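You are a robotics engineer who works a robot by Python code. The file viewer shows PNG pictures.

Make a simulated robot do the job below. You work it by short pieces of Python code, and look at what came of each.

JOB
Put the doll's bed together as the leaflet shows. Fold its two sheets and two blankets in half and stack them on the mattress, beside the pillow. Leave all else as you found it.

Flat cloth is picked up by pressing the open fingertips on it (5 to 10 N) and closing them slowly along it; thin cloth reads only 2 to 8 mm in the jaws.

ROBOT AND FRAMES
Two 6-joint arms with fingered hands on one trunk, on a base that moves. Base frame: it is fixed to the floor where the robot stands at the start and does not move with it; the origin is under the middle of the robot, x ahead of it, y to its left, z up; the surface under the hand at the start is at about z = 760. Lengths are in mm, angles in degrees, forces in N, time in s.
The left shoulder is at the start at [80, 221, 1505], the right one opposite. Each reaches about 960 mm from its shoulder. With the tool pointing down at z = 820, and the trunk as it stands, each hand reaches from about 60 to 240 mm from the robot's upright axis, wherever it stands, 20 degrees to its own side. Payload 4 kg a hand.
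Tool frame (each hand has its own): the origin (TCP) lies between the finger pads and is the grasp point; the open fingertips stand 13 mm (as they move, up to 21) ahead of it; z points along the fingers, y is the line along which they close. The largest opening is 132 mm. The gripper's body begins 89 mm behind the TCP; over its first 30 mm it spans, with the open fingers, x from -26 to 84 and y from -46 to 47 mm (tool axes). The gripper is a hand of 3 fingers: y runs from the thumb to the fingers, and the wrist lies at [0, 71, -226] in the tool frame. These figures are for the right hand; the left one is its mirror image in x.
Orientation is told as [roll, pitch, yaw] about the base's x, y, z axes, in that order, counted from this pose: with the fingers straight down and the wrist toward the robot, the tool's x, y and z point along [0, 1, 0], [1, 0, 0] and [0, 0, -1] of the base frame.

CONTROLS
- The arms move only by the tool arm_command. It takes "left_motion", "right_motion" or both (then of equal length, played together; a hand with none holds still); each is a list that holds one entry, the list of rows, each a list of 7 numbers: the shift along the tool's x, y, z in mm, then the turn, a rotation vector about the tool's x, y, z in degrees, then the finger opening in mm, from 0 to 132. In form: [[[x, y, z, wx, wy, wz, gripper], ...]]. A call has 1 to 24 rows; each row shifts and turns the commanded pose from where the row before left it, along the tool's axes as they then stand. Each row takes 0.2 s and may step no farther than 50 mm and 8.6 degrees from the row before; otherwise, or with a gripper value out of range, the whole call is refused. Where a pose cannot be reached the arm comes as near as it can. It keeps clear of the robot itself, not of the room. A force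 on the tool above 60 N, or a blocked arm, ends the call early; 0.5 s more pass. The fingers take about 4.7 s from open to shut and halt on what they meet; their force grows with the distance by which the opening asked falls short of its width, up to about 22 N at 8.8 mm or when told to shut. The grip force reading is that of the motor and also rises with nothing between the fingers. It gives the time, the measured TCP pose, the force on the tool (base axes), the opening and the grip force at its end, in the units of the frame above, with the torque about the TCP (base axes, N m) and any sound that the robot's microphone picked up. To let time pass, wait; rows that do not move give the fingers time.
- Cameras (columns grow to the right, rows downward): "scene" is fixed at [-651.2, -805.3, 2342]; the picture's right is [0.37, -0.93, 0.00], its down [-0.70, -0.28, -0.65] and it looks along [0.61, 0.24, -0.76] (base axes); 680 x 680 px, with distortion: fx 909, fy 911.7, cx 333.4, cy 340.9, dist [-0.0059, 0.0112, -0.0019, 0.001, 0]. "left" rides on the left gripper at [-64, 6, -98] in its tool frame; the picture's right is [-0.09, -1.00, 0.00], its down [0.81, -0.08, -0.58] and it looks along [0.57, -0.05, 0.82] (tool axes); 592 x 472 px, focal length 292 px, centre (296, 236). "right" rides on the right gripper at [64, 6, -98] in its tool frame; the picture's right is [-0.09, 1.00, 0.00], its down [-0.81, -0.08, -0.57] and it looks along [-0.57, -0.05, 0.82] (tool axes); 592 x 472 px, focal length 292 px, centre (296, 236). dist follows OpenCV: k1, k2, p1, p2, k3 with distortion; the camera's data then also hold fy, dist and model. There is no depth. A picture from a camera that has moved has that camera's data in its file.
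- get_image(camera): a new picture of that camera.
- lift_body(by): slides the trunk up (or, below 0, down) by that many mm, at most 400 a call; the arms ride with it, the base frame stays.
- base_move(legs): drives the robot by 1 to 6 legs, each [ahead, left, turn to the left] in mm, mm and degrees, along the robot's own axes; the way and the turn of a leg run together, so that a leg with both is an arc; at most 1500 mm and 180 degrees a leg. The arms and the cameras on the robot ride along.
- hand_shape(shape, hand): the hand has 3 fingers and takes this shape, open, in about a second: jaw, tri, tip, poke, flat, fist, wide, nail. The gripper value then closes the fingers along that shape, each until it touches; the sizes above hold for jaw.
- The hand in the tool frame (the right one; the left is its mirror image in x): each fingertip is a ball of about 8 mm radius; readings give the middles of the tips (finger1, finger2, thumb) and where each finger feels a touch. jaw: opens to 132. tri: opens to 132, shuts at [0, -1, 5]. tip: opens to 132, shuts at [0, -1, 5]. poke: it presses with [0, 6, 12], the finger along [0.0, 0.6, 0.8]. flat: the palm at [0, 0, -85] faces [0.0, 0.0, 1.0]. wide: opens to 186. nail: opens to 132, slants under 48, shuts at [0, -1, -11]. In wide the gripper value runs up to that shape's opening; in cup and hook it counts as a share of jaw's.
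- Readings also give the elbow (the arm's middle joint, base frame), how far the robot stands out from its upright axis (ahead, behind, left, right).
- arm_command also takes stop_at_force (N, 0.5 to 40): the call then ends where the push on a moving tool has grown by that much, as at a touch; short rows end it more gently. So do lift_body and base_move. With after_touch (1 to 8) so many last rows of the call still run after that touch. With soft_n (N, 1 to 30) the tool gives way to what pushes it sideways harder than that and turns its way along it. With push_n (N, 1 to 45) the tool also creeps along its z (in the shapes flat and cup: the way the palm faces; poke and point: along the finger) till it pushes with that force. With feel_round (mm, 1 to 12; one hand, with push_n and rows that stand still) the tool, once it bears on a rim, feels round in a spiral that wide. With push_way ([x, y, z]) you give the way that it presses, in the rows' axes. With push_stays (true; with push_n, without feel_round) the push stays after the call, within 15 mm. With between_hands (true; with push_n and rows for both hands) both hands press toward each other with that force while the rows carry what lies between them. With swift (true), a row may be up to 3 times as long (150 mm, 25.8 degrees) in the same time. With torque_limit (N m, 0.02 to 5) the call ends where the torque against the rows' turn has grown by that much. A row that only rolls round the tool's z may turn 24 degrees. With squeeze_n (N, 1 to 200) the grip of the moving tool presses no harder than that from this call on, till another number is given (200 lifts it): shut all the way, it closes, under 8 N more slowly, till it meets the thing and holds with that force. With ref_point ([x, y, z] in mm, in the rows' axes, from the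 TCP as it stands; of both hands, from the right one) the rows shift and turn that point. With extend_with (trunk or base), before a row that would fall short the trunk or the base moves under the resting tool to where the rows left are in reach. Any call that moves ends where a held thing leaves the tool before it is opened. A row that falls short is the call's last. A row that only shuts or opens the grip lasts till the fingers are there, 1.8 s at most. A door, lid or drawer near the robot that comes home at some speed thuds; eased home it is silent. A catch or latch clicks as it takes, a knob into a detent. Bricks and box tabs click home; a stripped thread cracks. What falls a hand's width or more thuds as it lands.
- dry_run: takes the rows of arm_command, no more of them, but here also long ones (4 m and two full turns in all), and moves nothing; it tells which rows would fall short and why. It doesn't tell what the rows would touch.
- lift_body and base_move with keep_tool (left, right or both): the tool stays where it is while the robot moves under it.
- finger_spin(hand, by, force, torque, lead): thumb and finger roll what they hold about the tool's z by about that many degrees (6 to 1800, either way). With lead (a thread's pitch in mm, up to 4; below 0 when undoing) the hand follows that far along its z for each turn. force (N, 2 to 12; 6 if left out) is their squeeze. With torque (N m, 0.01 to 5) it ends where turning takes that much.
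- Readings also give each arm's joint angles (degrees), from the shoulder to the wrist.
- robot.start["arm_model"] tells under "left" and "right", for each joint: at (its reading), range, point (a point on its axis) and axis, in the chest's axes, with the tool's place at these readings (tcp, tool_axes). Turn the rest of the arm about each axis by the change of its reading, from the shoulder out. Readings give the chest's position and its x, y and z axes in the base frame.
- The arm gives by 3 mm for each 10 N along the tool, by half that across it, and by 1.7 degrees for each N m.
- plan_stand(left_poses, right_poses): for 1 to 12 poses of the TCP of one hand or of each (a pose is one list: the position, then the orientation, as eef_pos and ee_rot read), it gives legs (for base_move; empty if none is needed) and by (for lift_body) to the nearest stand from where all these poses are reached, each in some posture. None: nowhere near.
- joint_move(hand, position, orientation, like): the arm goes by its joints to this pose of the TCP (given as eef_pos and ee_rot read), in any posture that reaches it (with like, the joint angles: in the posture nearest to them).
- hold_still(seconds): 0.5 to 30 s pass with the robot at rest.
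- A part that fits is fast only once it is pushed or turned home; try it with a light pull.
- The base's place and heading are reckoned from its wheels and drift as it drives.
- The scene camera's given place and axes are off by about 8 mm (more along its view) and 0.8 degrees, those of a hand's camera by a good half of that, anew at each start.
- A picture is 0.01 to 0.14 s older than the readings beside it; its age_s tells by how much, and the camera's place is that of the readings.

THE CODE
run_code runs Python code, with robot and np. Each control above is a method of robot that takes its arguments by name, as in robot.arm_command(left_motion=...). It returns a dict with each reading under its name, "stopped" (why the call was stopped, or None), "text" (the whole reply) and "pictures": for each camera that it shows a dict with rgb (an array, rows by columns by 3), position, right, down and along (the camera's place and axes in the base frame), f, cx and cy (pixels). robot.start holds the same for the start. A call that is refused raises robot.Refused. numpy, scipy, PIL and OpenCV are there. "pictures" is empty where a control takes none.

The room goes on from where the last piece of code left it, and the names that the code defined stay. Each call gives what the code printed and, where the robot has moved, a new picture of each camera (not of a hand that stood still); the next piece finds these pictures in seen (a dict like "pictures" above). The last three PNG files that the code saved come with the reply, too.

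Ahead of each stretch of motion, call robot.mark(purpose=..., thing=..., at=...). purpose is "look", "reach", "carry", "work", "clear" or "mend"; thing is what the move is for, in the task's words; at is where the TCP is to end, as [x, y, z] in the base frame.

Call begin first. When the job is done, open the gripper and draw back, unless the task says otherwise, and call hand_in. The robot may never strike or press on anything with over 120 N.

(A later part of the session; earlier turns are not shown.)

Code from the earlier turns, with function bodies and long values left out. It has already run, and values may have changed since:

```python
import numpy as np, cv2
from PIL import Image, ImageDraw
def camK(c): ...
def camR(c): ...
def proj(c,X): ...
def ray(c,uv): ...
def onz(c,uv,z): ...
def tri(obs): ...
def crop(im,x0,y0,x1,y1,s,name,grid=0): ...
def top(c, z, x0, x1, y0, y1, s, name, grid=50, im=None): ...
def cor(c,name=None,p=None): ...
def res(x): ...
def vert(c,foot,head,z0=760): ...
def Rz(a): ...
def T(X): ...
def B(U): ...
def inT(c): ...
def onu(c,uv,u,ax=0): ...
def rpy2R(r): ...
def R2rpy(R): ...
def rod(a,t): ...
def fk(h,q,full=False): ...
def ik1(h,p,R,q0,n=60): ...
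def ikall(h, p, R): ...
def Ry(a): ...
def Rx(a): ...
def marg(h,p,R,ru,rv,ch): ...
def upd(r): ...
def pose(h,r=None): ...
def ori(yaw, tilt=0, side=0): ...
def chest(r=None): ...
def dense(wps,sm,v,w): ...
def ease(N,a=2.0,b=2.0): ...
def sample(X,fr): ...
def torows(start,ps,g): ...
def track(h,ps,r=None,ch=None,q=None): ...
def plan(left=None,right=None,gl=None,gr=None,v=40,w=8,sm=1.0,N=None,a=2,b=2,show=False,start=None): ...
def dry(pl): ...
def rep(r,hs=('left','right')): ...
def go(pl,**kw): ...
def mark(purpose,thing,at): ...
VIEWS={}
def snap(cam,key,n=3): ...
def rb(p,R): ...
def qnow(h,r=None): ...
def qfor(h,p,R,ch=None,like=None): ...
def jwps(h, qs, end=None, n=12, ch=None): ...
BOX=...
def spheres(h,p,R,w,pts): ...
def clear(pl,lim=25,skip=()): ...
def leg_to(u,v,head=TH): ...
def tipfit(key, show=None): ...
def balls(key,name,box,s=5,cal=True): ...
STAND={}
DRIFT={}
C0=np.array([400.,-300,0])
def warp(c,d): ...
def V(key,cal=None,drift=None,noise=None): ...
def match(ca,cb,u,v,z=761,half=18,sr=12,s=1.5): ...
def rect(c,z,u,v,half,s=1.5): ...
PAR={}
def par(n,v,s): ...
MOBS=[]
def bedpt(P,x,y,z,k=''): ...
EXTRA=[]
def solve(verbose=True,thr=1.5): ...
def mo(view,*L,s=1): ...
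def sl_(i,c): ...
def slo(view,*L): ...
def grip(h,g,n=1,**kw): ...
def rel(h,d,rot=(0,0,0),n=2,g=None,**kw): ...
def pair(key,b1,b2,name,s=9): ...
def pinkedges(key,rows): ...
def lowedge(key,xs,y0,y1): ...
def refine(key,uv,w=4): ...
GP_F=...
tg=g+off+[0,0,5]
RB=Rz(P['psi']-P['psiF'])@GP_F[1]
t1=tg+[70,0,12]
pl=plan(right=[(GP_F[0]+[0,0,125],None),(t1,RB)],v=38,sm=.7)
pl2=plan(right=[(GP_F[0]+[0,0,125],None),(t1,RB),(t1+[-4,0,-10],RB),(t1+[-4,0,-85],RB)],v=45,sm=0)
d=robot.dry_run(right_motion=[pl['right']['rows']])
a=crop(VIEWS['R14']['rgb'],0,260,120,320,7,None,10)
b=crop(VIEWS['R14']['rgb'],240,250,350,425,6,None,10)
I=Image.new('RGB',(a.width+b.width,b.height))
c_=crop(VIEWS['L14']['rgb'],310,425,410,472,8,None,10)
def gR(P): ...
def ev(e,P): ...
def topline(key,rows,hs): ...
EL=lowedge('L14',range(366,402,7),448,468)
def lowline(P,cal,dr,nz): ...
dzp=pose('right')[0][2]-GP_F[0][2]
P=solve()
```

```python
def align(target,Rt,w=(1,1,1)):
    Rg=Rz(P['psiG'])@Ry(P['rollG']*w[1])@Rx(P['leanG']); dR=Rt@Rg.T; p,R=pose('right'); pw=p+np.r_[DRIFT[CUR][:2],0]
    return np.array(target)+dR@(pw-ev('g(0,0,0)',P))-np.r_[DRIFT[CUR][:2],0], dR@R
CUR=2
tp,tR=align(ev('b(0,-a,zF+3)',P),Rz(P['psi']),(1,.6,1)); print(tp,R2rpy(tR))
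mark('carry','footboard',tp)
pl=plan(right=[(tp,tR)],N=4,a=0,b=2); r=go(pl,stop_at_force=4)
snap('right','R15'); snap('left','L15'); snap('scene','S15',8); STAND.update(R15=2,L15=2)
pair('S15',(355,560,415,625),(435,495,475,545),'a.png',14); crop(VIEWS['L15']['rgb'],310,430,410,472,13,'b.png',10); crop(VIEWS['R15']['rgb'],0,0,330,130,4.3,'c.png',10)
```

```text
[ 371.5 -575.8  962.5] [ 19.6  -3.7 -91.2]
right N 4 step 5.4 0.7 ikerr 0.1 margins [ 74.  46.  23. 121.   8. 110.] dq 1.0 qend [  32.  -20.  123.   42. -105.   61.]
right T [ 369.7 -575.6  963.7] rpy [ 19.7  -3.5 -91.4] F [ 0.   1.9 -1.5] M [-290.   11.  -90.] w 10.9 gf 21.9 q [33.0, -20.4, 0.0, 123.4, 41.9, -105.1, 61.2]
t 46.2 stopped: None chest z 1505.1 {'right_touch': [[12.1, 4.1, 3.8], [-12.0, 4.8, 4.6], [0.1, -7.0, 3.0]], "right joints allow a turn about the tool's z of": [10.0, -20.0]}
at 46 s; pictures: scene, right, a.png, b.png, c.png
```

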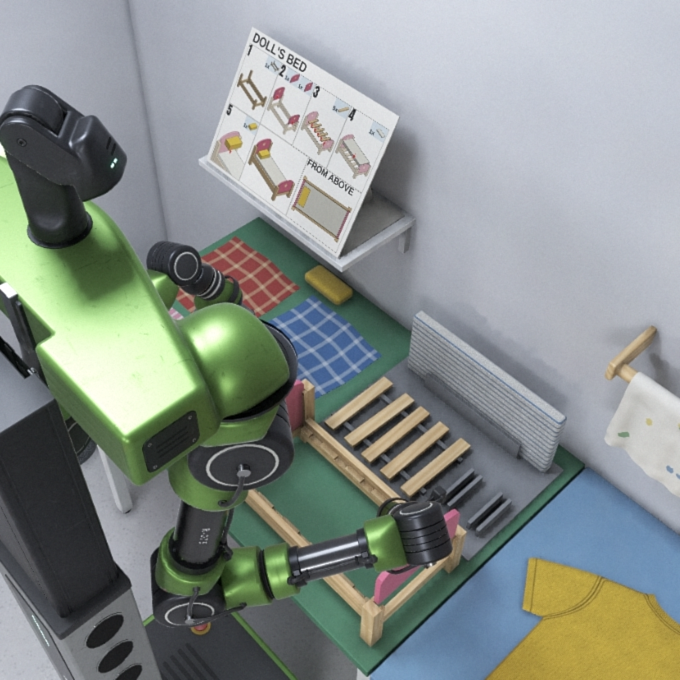

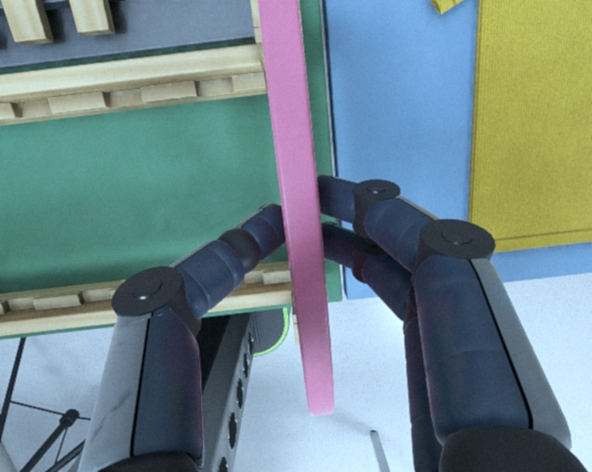

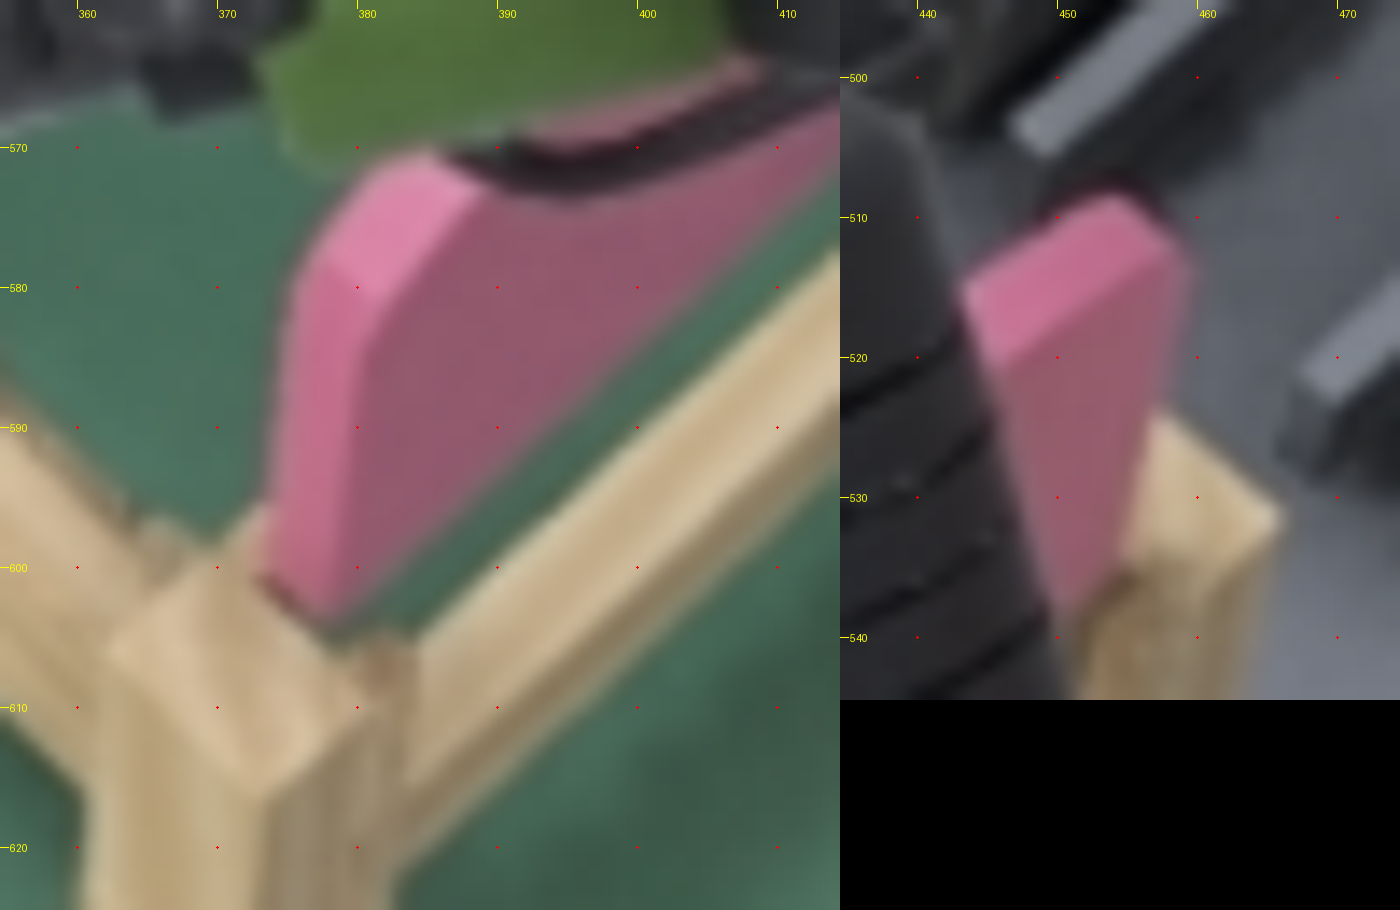

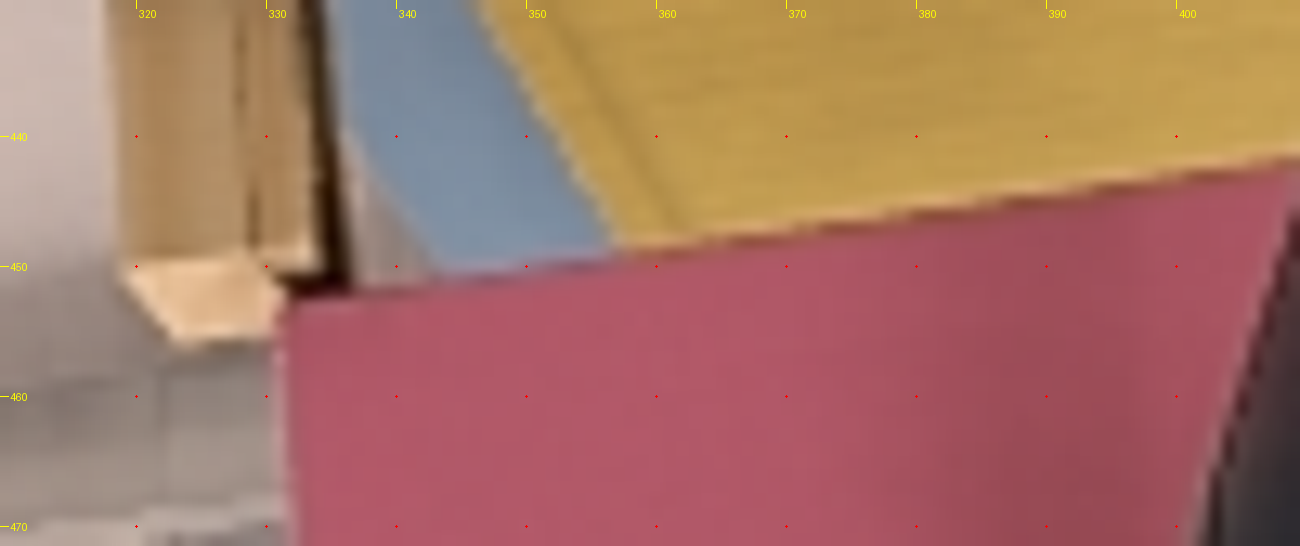

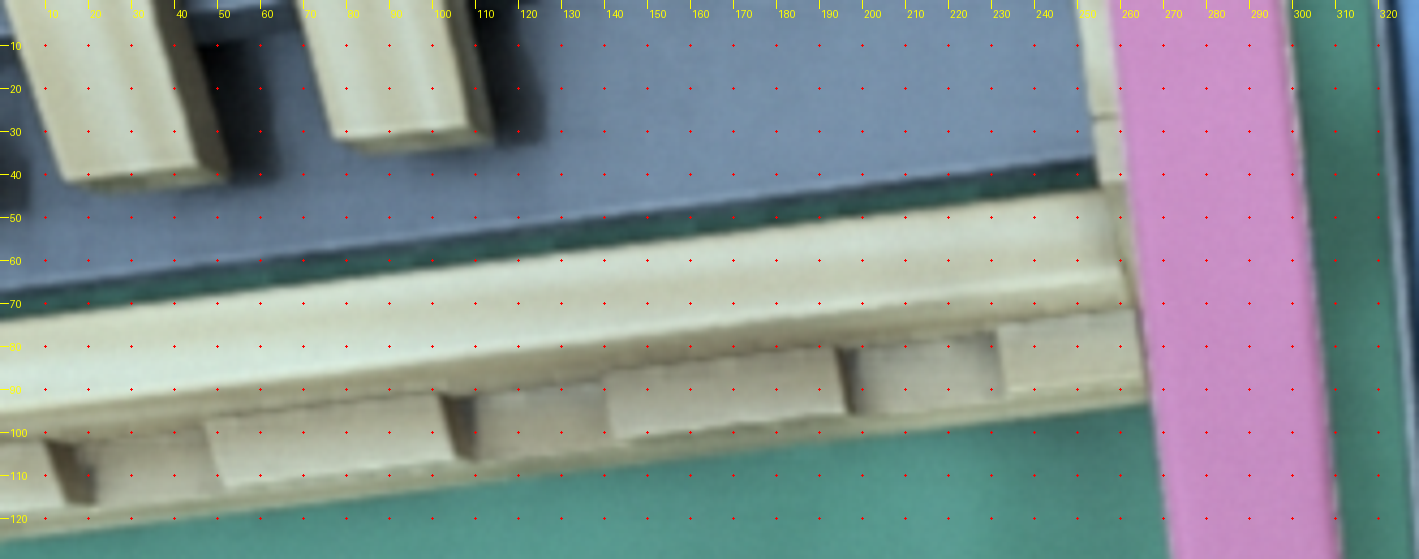

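```python
MOBS[:]=[o for o in MOBS if not o[1].startswith('g(')]
for n,v,s in [('cuG',372,8),('cvG',-575,8),('psiG',.1,2),('zG',128,10),('leanG',0,4),('rollG',0,2)]: par(n,v,s)
slo('R15',(4,'nl',(14.5,41.5)),(4,'nr',(45,37.8)),(5,'nl',(77,32)),(5,'nr',(108.3,28.5)))
mo('R15',('b(li,0*pitch+hn,zT)',(14.3,115.5)),('b(li,0*pitch-hn,zT)',(51.5,112.7)),('b(li,-1*pitch+hn,zT)',(105.3,105.8)),('b(li,-1*pitch-hn,zT)',(142.5,102)),('b(li,-2*pitch+hn,zT)',(196,95.7)),('b(li,-2*pitch-hn,zT)',(233.5,92)),('b(bg,-a+hp,zF)',(253.5,27.3)),('b(bi,-a+hp,zF)',(255,42.3)))
mo('L15',('b(-bo,-a+hp,zF)',(318.5,450)),('b(-bo,-a-hp,zF)',(323,456.3)),('b(-bi,-a+hg,zF)',(333.8,449.8)),('b(-bg,-a+hg,zF)',(330.3,450.5)),("g(-bw,bt,0)",(330.7,453)),s=.5)
mo('L15',*[(o[1],o[2]+[0.6,-0.4]) for o in MOBS if o[0]=='L14' and ',a' in o[1]],s=2)
mo('S0',("g(-bw,-bt,0)",(378.2,604.5)),("g(-bw,bt,0)",(373.3,600)),("g(bw,-bt,0)",(454.3,534.7)),("g(bw,-bt,zFs-zB)",(459.3,512.7)),("g(bw,bt,zFs-zB)",(454.3,508)),s=1.3)
mo('S0',('b(bg,-a-hg,zF)',(455.3,535.6)),s=1.3)
mo('R15',("g(-bw,bt,zFs-zB)",(309,415.8)),("g(-bw,-bt,zFs-zB)",(333.7,413)),s=1.5)
EL=lowedge('L15',range(362,402,7),435,460)
def lowline(P,cal,dr,nz):
    uv=proj(V('L15',cal,dr,nz),[ev('g(-bw,bt,0)',P),ev('g(bw,bt,0)',P)]); t=uv[1]-uv[0]; t/=np.linalg.norm(t)
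    return ((EL-uv[0])@[-t[1],t[0]])/1.0
dzp=pose('right')[0][2]-GP_F[0][2]
EXTRA[:]=[topline('R15',[60,110,150,270,370,390],lambda P:P['zFs']-P['zB']),lowline,lambda P,cal,dr,nz:[(P['zG']-P['zB']-dzp)/1.]]
P=solve(); print('groove',ev('b(0,-a,zF)',P),'board',ev('g(0,0,0)',P))
crop(VIEWS['R15']['rgb'],270,270,350,425,8,'a.png',10); print(proj(V('R15'),[ev(e,P) for e in ('b(-bi,-a+hp,zF)','b(-bg,-a+hp,zF)','b(-bo,-a+hp,zF)')]))
```

```text
cost 115 n 365
z0 759.6(2.1), cu 372.5(0.8), cv -372.2(0.8), psi 0.2(0.1), a 203.0(0.3), bo 119.0(0.2), bi 91.4(0.2), bg 99.0(0.3), hp 13.9(0.1), hg 6.7(0.1), zH 169.0(0.5), zF 124.0(0.5), ri 92.1(0.6), ro 104.3(0.4), zR 79.1(0.6), li 79.3(0.2), zT 63.7(0.5), pitch 74.0(0.2), hn 15.0(0.1), zC 58.3(1.0), hc 6.8(0.8), cu1 606.8(0.7), cv1 -197.4(0.9), psi1 0.1(0.2), cu2 608.3(0.7), cv2 -258.2(0.8), psi2 -1.7(0.2), cu3 607.0(0.7), cv3 -307.4(0.8), psi3 0.1(0.2), cu4 607.2(0.7), cv4 -362.4(0.8), psi4 0.1(0.2), cu5 608.7(0.8), cv5 -419.4(0.8), psi5 -0.8(0.2), sl 89.8(0.2), sw 13.7(0.1), zS 28.8(0.4), st 8.9(0.4), cuH 607.2(0.9), cvH -563.7(1.4), psiH 0.3(0.2), cuF 607.4(0.8), cvF -487.5(1.1), psiF 0.1(0.2), bw 97.3(0.3), bt 6.0(0.1), zHs 135.7(0.7), zFs 85.9(0.8), zB 7.7(0.9), leanH 0.9(1.2), leanF 0.1(0.9), zN 57.5(1.4), cuG 371.7(1.0), cvG -574.5(1.1), psiG 0.2(0.2), zG 128.5(0.7), leanG 0.5(0.4), rollG -0.3(0.4)
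scene [4.16, -1.53, -4.46, 0.19, 0.21, -1.06] [3.1, 2.78, 3.18, 0.08, 0.09, 0.09]
right [-1.0, -0.23, -4.24, -0.47, -0.29, -0.15] [0.79, 1.12, 1.86, 0.08, 0.07, 0.1]
left [4.81, -0.25, 2.34, 0.3, 0.44, 0.12] [0.97, 1.35, 1.88, 0.09, 0.11, 0.1]
drift {0: [-1.22, -2.88, 0.1], 2: [0.58, 0.25, 0.06], 1: [0.0, 0.0, 0.0]}
outliers [('L2', 'b(-bo,-a-hp,zF)', [1.9, 0.3]), ('R12', "b(sl,-sw,zS-st,'4')", [-0.0, -1.9]), ('R2', "b(-bw,bt+leanH,zHs,'H')", [2.1, 0.3]), ('R2', "b(-bw,-bt+leanH,zHs,'H')", [2.1, 0.1]), ('R3', "b(bw,-bt,zB,'F')", [0.5, 1.6]), ('R4', "b(-bw,-bt+leanH,zHs,'H')", [-2.0, -0.5])]
groove [ 373.1 -575.2  883.6] board [ 371.7 -574.5  888. ]
[[290.9 315.6]
 [292.  324.3]
 [294.9 346.5]]
at 46 s; pictures: a.png
```

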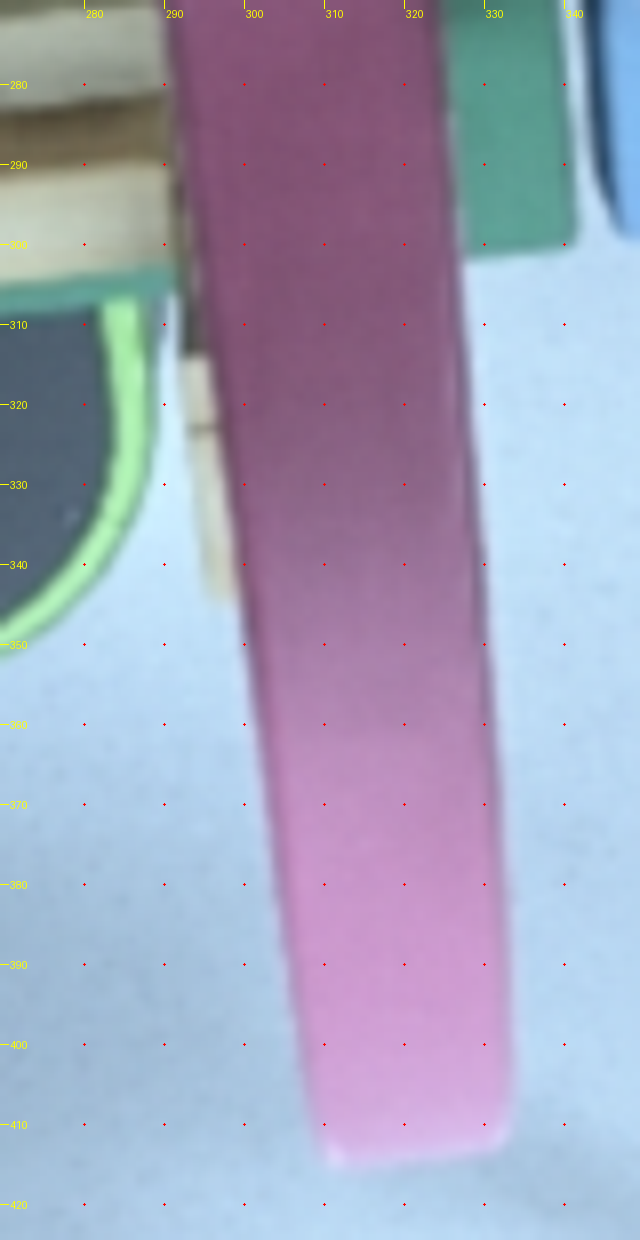

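```python
mo('R15',('b(-bi,-a+hp,zF)',(291.7,314)),('b(-bg,-a+hp,zF)',(292.7,323)),('b(-bo,-a+hp,zF)',(295,345)),s=.7)
P=solve(False); print({k:round(P[k],2) for k in P if k[-1]=='G'},'groove',ev('b(0,-a,zF)',P),'board',ev('g(0,0,0)',P))
tp,tR=align(ev('b(0,-a,zF+2.5)',P),Rz(P['psi']),(1,.5,1)); print(tp-pose('right')[0])
mark('work','footboard',[tp[0],tp[1],896])
pl=plan(right=[(tp,tR),(tp+[0,0,-16],tR)],v=3,w=.6,sm=0,a=0,b=0,N=7)
r=go(pl,stop_at_force=7)
snap('left','L16'); snap('scene','S16',8)
pair('S16',(355,560,415,625),(435,495,475,545),'a.png',14); crop(VIEWS['L16']['rgb'],310,420,410,472,13,'b.png',10)
```

```text
{'cuG': np.float64(371.5), 'cvG': np.float64(-574.55), 'psiG': np.float64(0.07), 'zG': np.float64(128.4), 'leanG': np.float64(0.29), 'rollG': np.float64(-0.33)} groove [ 373.1 -575.2  883.3] board [ 371.5 -574.5  888. ]
[ 1.8 -0.3 -2.1]
right N 7 step 2.7 0.3 ikerr 0.1 margins [ 75.  46.  24. 123.  10. 110.] dq 0.0 qend [  32.  -20.  120.   41. -103.   60.]
right T [ 371.8 -575.6  945.4] rpy [ 19.7  -4.2 -91.4] F [-0.4  1.2 -1.3] M [-213.  -63.  -70.] w 10.9 gf 21.7 q [32.2, -20.6, 0.0, 120.6, 40.8, -102.2, 59.5]
t 48.0 stopped: None chest z 1505.1 {'right_touch': [[10.8, 4.9, 4.0], [-12.0, 5.3, 4.2], [-0.1, -7.1, 3.2]], "right joints allow a turn about the tool's z of": [20.0, -20.0]}
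at 48 s; pictures: scene, right, a.png, b.png
```

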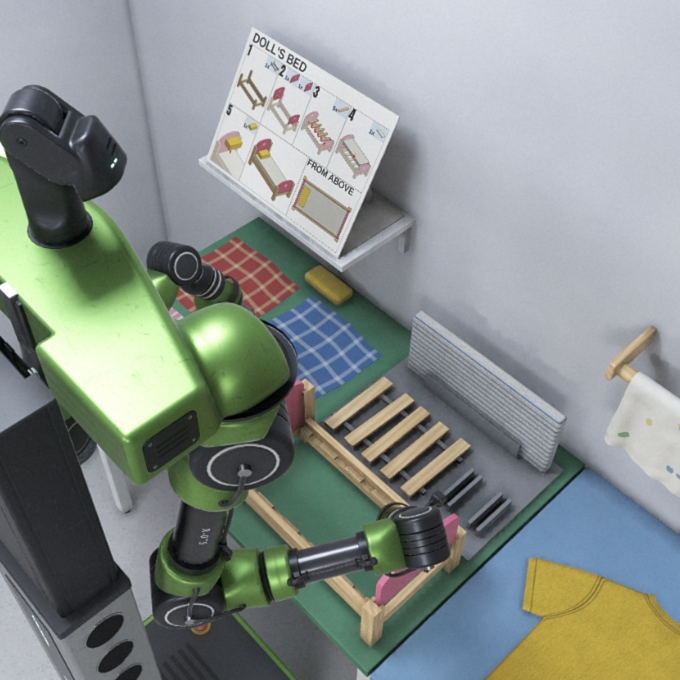

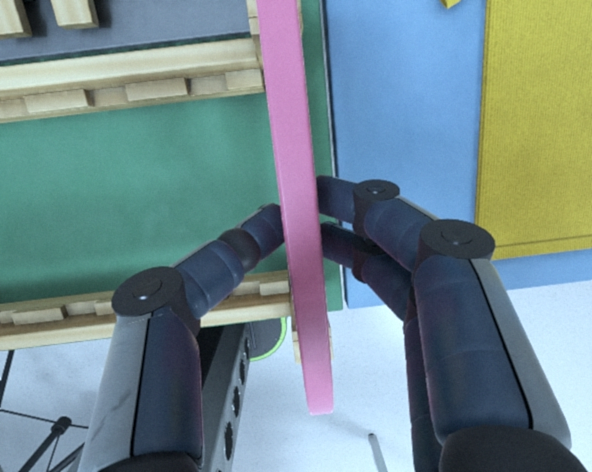

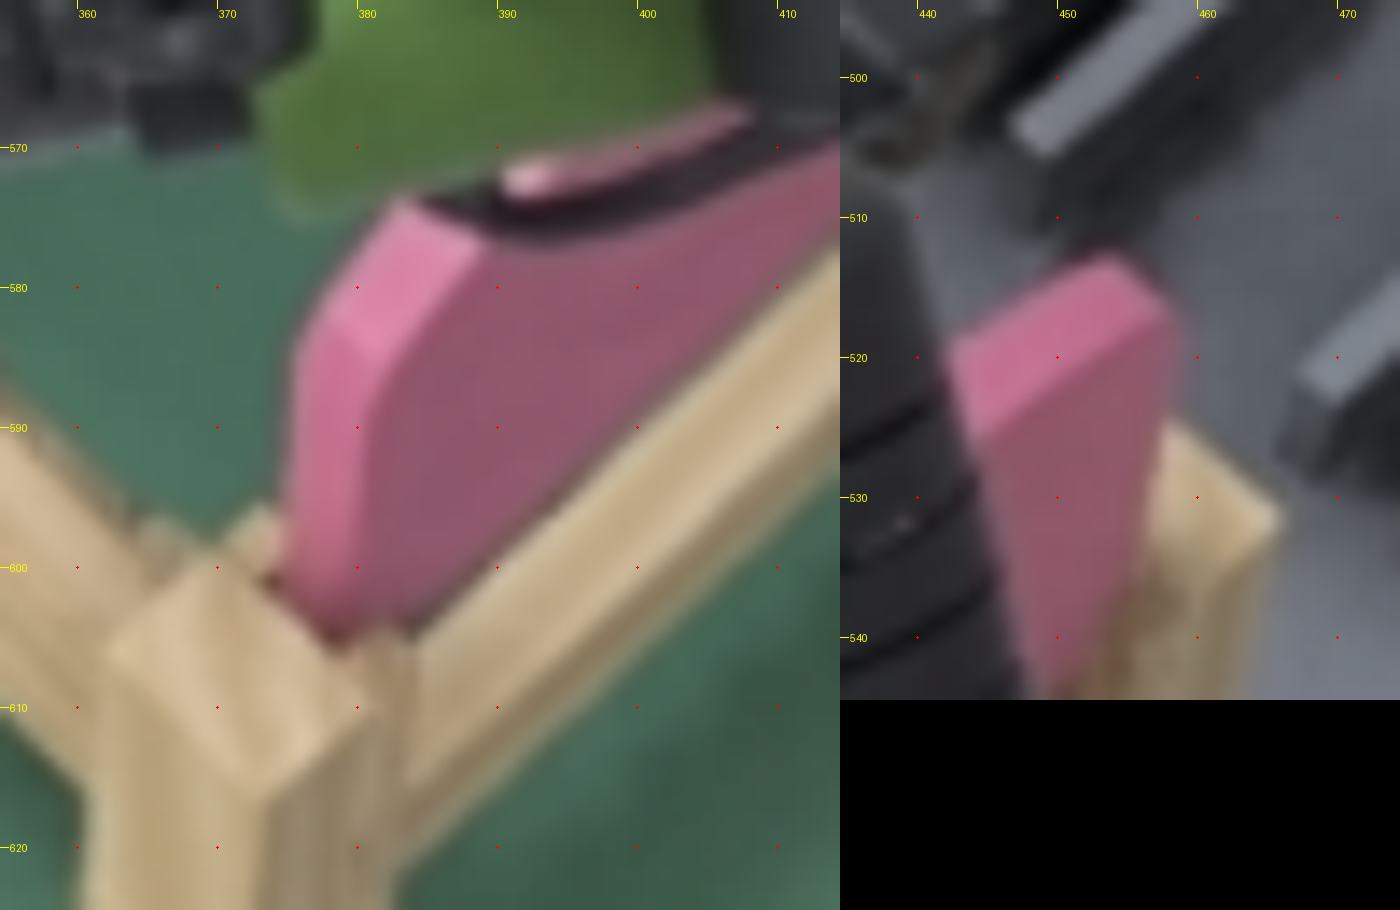

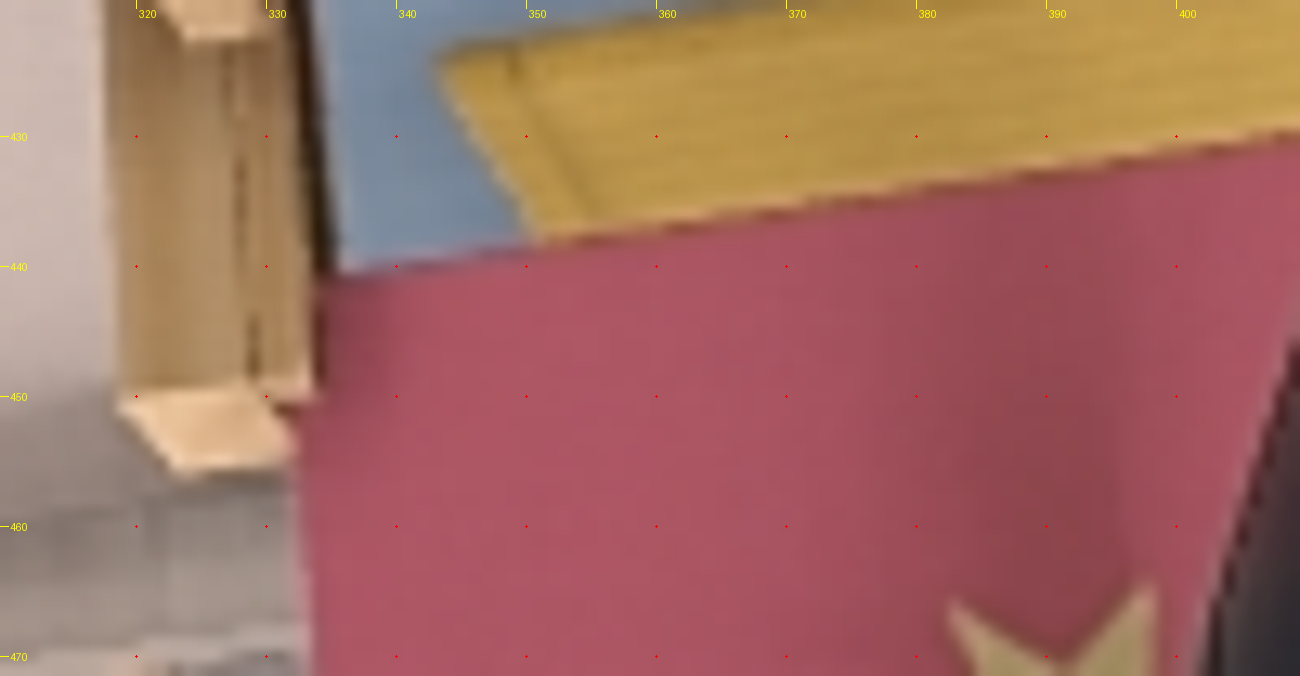

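```python
p,R=pose('right')
mark('work','footboard',[p[0],p[1],895])
pl=plan(right=[(p+[-0.4,0,-57],R)],v=5.5,a=1,b=4); clear(pl,10)
r=go(pl,stop_at_force=12)
snap('left','L17'); snap('scene','S17',6)
crop(VIEWS['S17']['rgb'],340,500,490,650,7,'a.png',10); crop(VIEWS['L17']['rgb'],300,380,430,472,10,'b.png',10)
```

```text
right N 13 step 5.4 0.0 ikerr 0.0 margins [ 75.  46.  27. 123.  13. 113.] dq 1.0 qend [ 32. -20. 111.  40. -95.  54.]
right clearance {}
arm to arm (244, 'forearm', 'forearm', 8)
right T [ 371.  -576.6  895.3] rpy [ 19.8  -4.2 -91.3] F [-0.5  2.4  2.4] M [-300.    7. -100.] w 11.2 gf 21.9 q [32.5, -20.5, 0.0, 112.2, 39.9, -96.0, 53.7]
t 51.3 stopped: stopped in row 13 (right hand): the force on the tool changed by as much as was asked; the commanded pose now lies on the row's line, as far along as the tool got chest z 1505.0 {'right_touch': [[11.9, 4.6, 4.1], [-12.9, 5.0, 4.1], [0.9, -6.7, 2.7]], "right joints allow a turn about the tool's z of": [20.0, -60.0], 'stopped in row 13 (right hand)': "the force on the tool changed by as much as was asked; the commanded pose now lies on the row's line, as far along as the tool got"}
at 51 s; pictures: scene, right, a.png, b.png
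```

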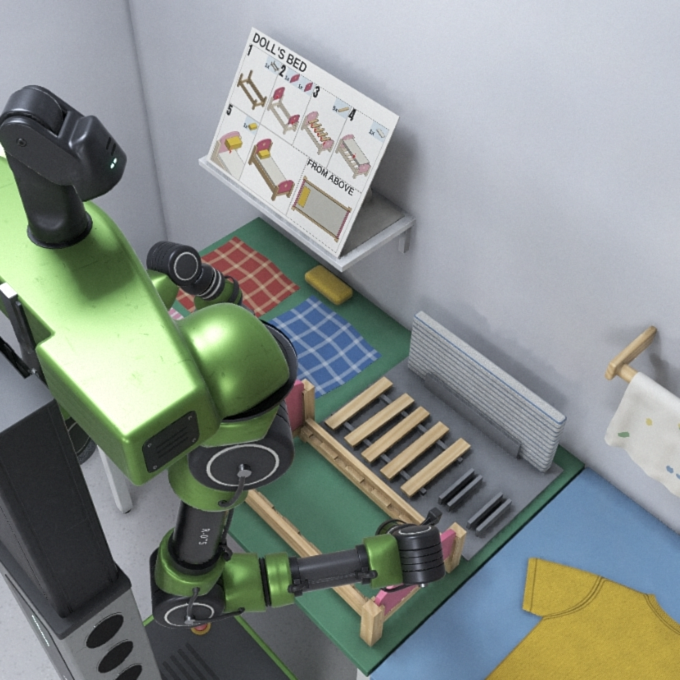

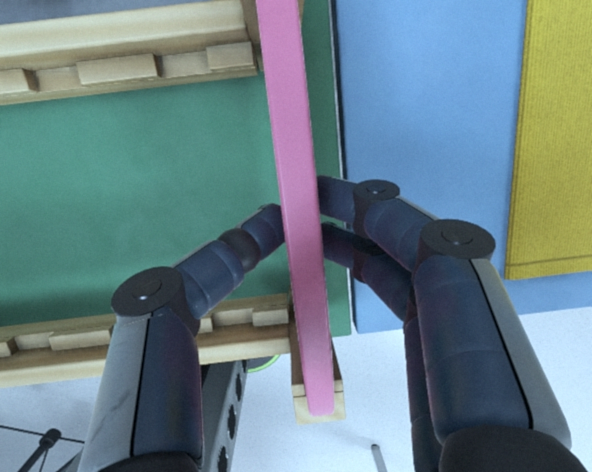

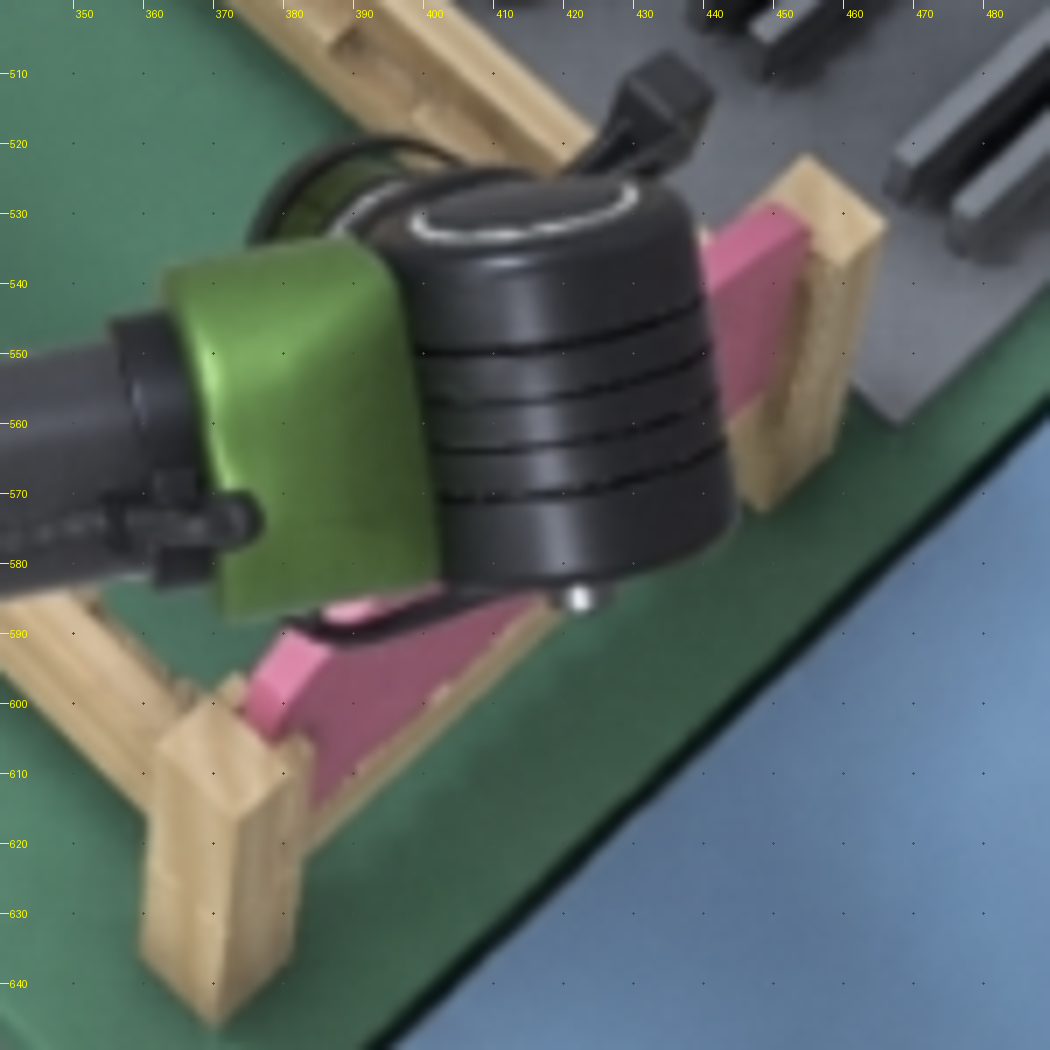

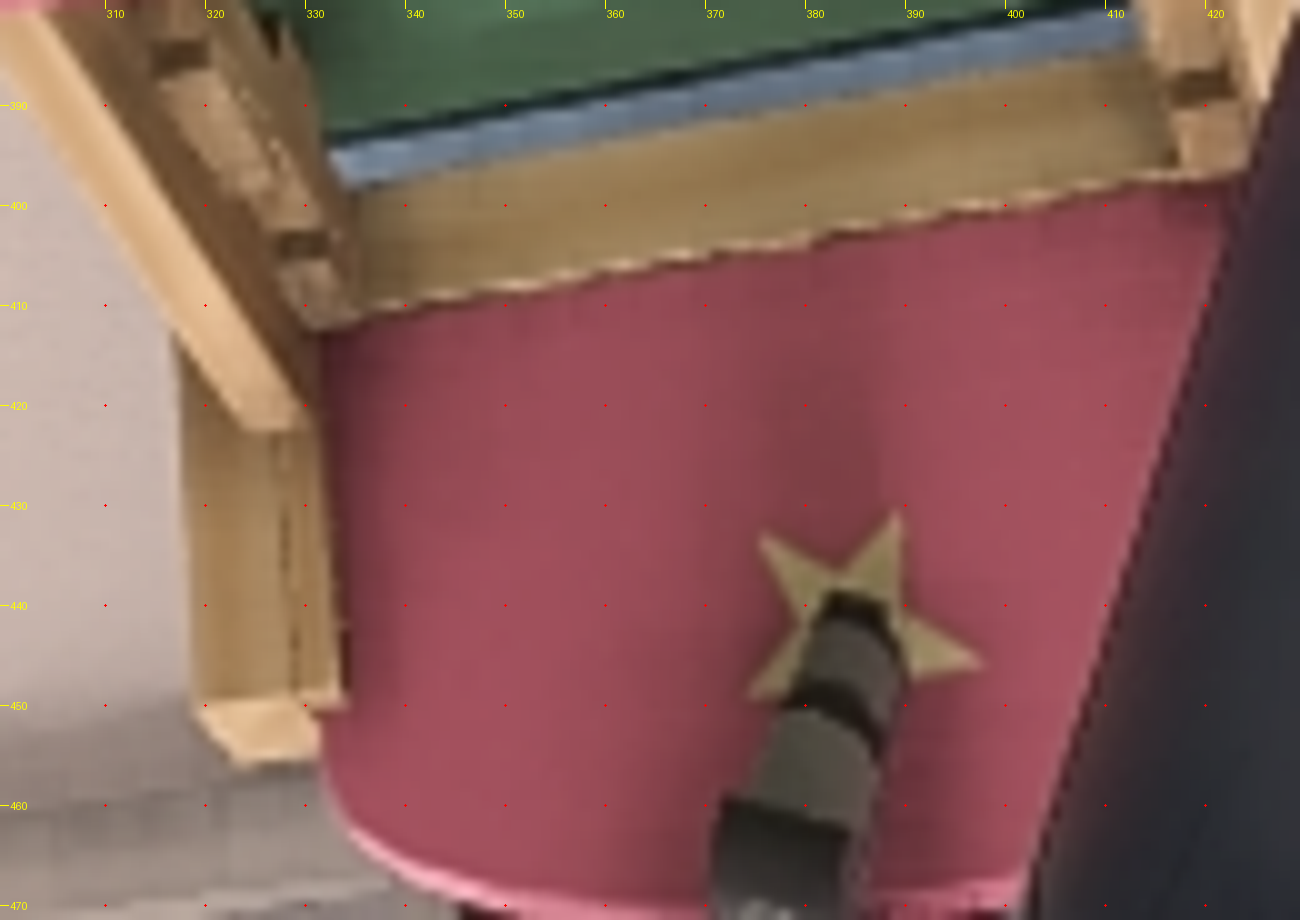

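```python
BOX['fboard']=([274,-581.5,818],[471,-569,922])
def tool_bp(key,uv,x):
    c=cor(VIEWS[key]); p,R=c['pose']; o=R.T@(c['position']-p); d=ray(c,uv)@R
    return (o+d*((x-o[0])/d[:,0])[:,None])[:,1:].round(1).tolist()
print('thumb outer',tool_bp('R12',[(240,204),(228,211),(210,229),(190,240),(178,244),(145,270),(90,330),(78,470)],0))
print('thumb inner',tool_bp('R12',[(263,222),(252,250),(233,265),(215,285),(180,340),(197,450)],0))
print('thumb knuckle',tool_bp('R12',[(123,299),(84,312),(161,290)],11))
print('f1 outer',tool_bp('R12',[(362,170),(395,179),(440,200),(485,222),(535,270),(580,440)],12))
print('f1 knuckle',tool_bp('R12',[(415,186),(439,190),(498,243),(540,252)],22))
Rm=ori(-90)
keys={'s1':([607,-197,789],Rm),'s2':([607,-258,789],Rm),'s3':([607,-307,789],Rm),'s5':([607,-419,789],Rm),'s5up':([607,-419,870],Rm),'p1':([372,-224,826],Rm),'p1up':([372,-224,900],Rm),'p5':([372,-520,826],Rm),'p5up':([372,-520,875],Rm),'mat':([784,-375,918],ori(180)),'mat2':([784,-420,918],ori(180)),'mat3':([784,-330,918],ori(180))}
cp,cR=chest(); print(cp,list(keys))
for ch in (1505,1460,1430,1400,1360):
    print(ch,' '.join('%4d'%marg('right',p,R,cp[0]-4,cp[1],ch)[0] for p,R in keys.values()))
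```

```text
thumb outer [[-29.4, 22.2], [-34.2, 16.3], [-39.2, 2.0], [-45.8, -5.1], [-50.1, -7.4], [-57.3, -22.2], [-62.8, -47.8], [-44.8, -81.6]]
thumb inner [[-16.5, 4.4], [-18.8, -14.7], [-24.6, -22.7], [-28.9, -32.2], [-33.8, -52.8], [-21.6, -78.8]]
thumb knuckle [[-48.2, -46.8], [-57.0, -50.6], [-38.5, -44.3]]
f1 outer [[28.5, 22.6], [39.9, 10.8], [50.5, -8.9], [58.2, -24.3], [59.2, -46.5], [42.7, -83.0]]
f1 knuckle [[38.1, -15.8], [44.1, -19.7], [47.0, -47.1], [53.6, -51.2]]
[   5.4 -276.1 1505. ] ['s1', 's2', 's3', 's5', 's5up', 'p1', 'p1up', 'p5', 'p5up', 'mat', 'mat2', 'mat3']
1505  -99  -99  -99   18   31   51   41   18   12  -99  -99  -99
1460  -99   30   38   37   25   45   35   13    6    9    2  -99
1430   31   43   41   32   21   41   31    9    2    7    1   13
1400   43   41   36   28   17   37   26    5    0    5    0   11
1360   41   35   31   22   12   31   21    0   -5    4    0    9
at 51 s; pictures: none, as the robot has not moved
```

```python
def tipedges(key):
    c=cor(VIEWS[key]); p,R=c['pose']; out=[]; im=c['rgb']
    for j,t in enumerate(c['tips']):
        X=p+R@np.array(t); d=X-c['position']; n=d/np.linalg.norm(d); e1=np.cross(n,[1,0,0]); e1/=np.linalg.norm(e1); e2=np.cross(n,e1)
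        a=np.linspace(0,6.283,200); uv=proj(c,X+8*(np.outer(np.cos(a),e1)+np.outer(np.sin(a),e2))); ctr=proj(c,X)[0]
        sg=1 if ctr[0]<296 else -1; i=(sg*uv[:,0]).argmax(); x,y=uv[i]; best=[]
        for yy in range(int(y)-6,int(y)+7,2):
            xs=np.arange(int(x)-9,int(x)+10); gdt=np.linalg.norm(np.diff(im[yy,xs].astype(float),axis=0),axis=1); k=gdt.argmax(); k=min(max(k,1),len(gdt)-2)
            best.append(xs[k]+.5+(gdt[k+1]-gdt[k-1])/gdt[k-1:k+2].sum())
        o=np.sort(sg*np.array(best))[-3]*sg; out.append((round(x,1),round(o-x,1)))
    return out
for k in ('R0','R1','R2','R3','R12','L0','L1','L2','L14'): print(k,[tuple(float(x) for x in t) for t in tipedges(k)])
balls('R12','a.png',(200,150,420,280),6)
```

```text
R0 [(461.0, -8.7), (449.4, 2.1), (151.8, 4.8)]
R1 [(384.1, 1.3), (379.2, 2.1), (219.4, 4.1)]
R2 [(384.1, 1.3), (379.2, 2.1), (219.2, 4.2)]
R3 [(352.7, 1.5), (350.8, 2.0), (249.4, 3.3)]
R12 [(341.2, 1.6), (340.1, 2.7), (260.8, 2.4)]
L0 [(110.5, -3.1), (122.2, -0.7), (436.1, 0.6)]
L1 [(111.2, -3.8), (122.8, -0.9), (438.1, -1.4)]
L2 [(109.9, 4.0), (121.7, -0.0), (437.0, -0.3)]
L14 [(110.1, -2.8), (121.8, -0.1), (437.2, -0.5)]
at 51 s; pictures: a.png
```

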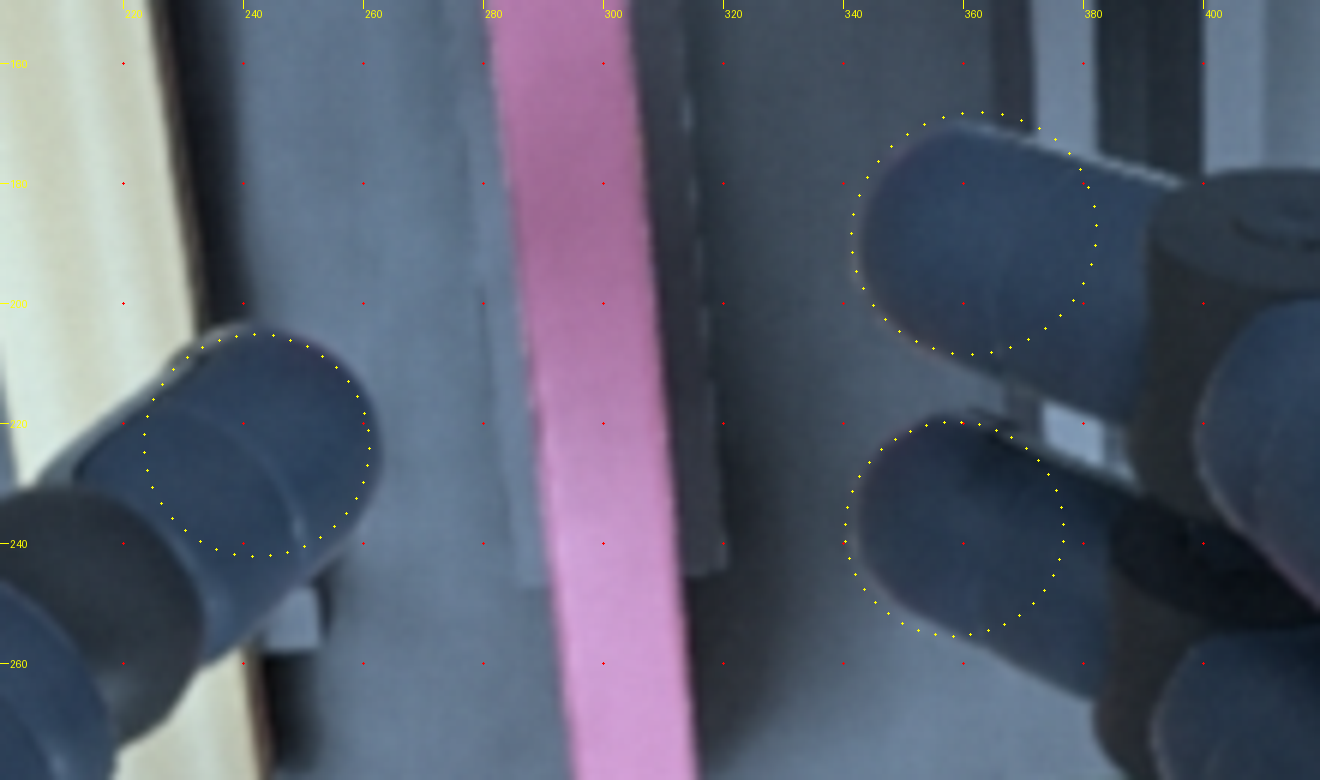

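```python
MOBS[:]=[o for o in MOBS if not o[1].startswith('g(')]; EXTRA.clear()
for n in ['cuG','cvG','psiG','zG','leanG','rollG']: PAR.pop(n)
def w2t(p):
    d=DRIFT[CUR]; return Rz(-d[2])@(np.array(p,float)-C0-[d[0],d[1],0])+C0
def slatgrasp(i,side):
    R=Rz(P['psi%d'%i]-DRIFT[CUR][2])@ori(-90,0,side); c=w2t(ev("b(0,0,zS-st/2,'%d')"%i,P)); return c-4.5*R[:,2],R
mark('clear','footboard',[371,-576,950])
r=grip('right',34.5)
tp,tR=slatgrasp(5,-7); print(tp)
pl=plan(right=[([371,-576,965],None),([520,-470,950],ori(-90,8,-5)),(tp+[0,0,120],tR)],v=40,sm=.7); clear(pl,20)
d=robot.dry_run(right_motion=[pl['right']['rows']]); print(d['text'])
if 'every row' in d['text']:
    mark('reach','slat',tp); r=go(pl)
    r=upd(robot.lift_body(by=-75)); rep(r)
    snap('right','R18'); STAND['R18']=2
    def overlay(key,exprs,name,box=(0,0,592,472),s=2.3,pts=None):
        c=V(key); I=crop(c['rgb'],*box,s,None,20); D=ImageDraw.Draw(I)
        for uv in proj(c,[ev(e,P) for e in exprs]+list(pts or [])):
            x,y=(uv-box[:2]+.5)*s; D.ellipse([x-2.5,y-2.5,x+2.5,y+2.5],outline=(255,0,255))
        I.save(name)
    SLC=[sl_(i,c) for i in range(1,6) for c in ('nl','nr','fl','fr')]
    NOT=['b(%s,%d*pitch%shn,zT)'%(x,k,s) for x in ('li','-li') for k in range(-2,3) for s in '+-']
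    overlay('R18',SLC+NOT,'a.png')
```

```text
right T [ 370.8 -576.5  894.5] rpy [ 19.7  -4.2 -91.4] F [0.1 1.9 0.2] M [-308.   25.  -90.] w 35.4 gf 0.1 q [32.5, -20.5, 0.0, 112.0, 39.9, -95.9, 53.7]
t 52.7 stopped: None chest z 1505.1 {'left_mean force': [0.22, -0.8, 0.19], 'right_mean force': [0.76, 1.81, 1.26], "right joints allow a turn about the tool's z of": [20.0, -60.0]}
[[[12.5, 25.3, 4.6], [-11.6, 25.1, 5.3], [0.2, -26.3, 3.7]]]
[ 608.1 -419.3  788.4]
right N 12 step 36.3 2.8 ikerr 0.1 margins [ 75.  46.  26. 123.  13.  78.] dq 11.0 qend [ -4.  24.  67.  33. -88.  94.]
right clearance {'fboard': (9, 'finger', 0)}
arm to arm (244, 'forearm', 'forearm', 0)
every row is in reach
right fingertips at the last pose, as now bent (base frame): [[381.0, -660.0, 906.0], [359.0, -650.0, 906.0], [392.0, -609.0, 901.0]]
right T [ 607.5 -417.7  908.5] rpy [ -0.2  -6.7 -90.6] F [-1.  -0.4  0.7] M [  34. -171.  -30.] w 35.4 gf 0.1 q [-3.9, 22.7, 0.0, 68.3, 33.2, -88.4, 94.4]
t 55.6 stopped: None chest z 1505.1 {"right joints allow a turn about the tool's z of": [70.0, -80.0]}
left T [399.3 -16.7 925.4] rpy [  0.2  -0.1 154.8] F [ 0.  -0.3  0.4] M [36. 16. 10.] w 131.8 gf 0.1 q [15.5, -17.0, 0.0, 128.7, 25.3, -80.4, 142.1]
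right T [ 607.6 -418.6  833.8] rpy [ -0.1  -6.7 -90.6] F [-0.2  0.5  0.8] M [-78. -46.   0.] w 35.4 gf 0.1 q [-3.8, 22.7, 0.0, 68.4, 33.2, -88.5, 94.3]
t 57.0 stopped: None chest z 1430.2 {}
at 57 s; pictures: scene, right, left, a.png
```

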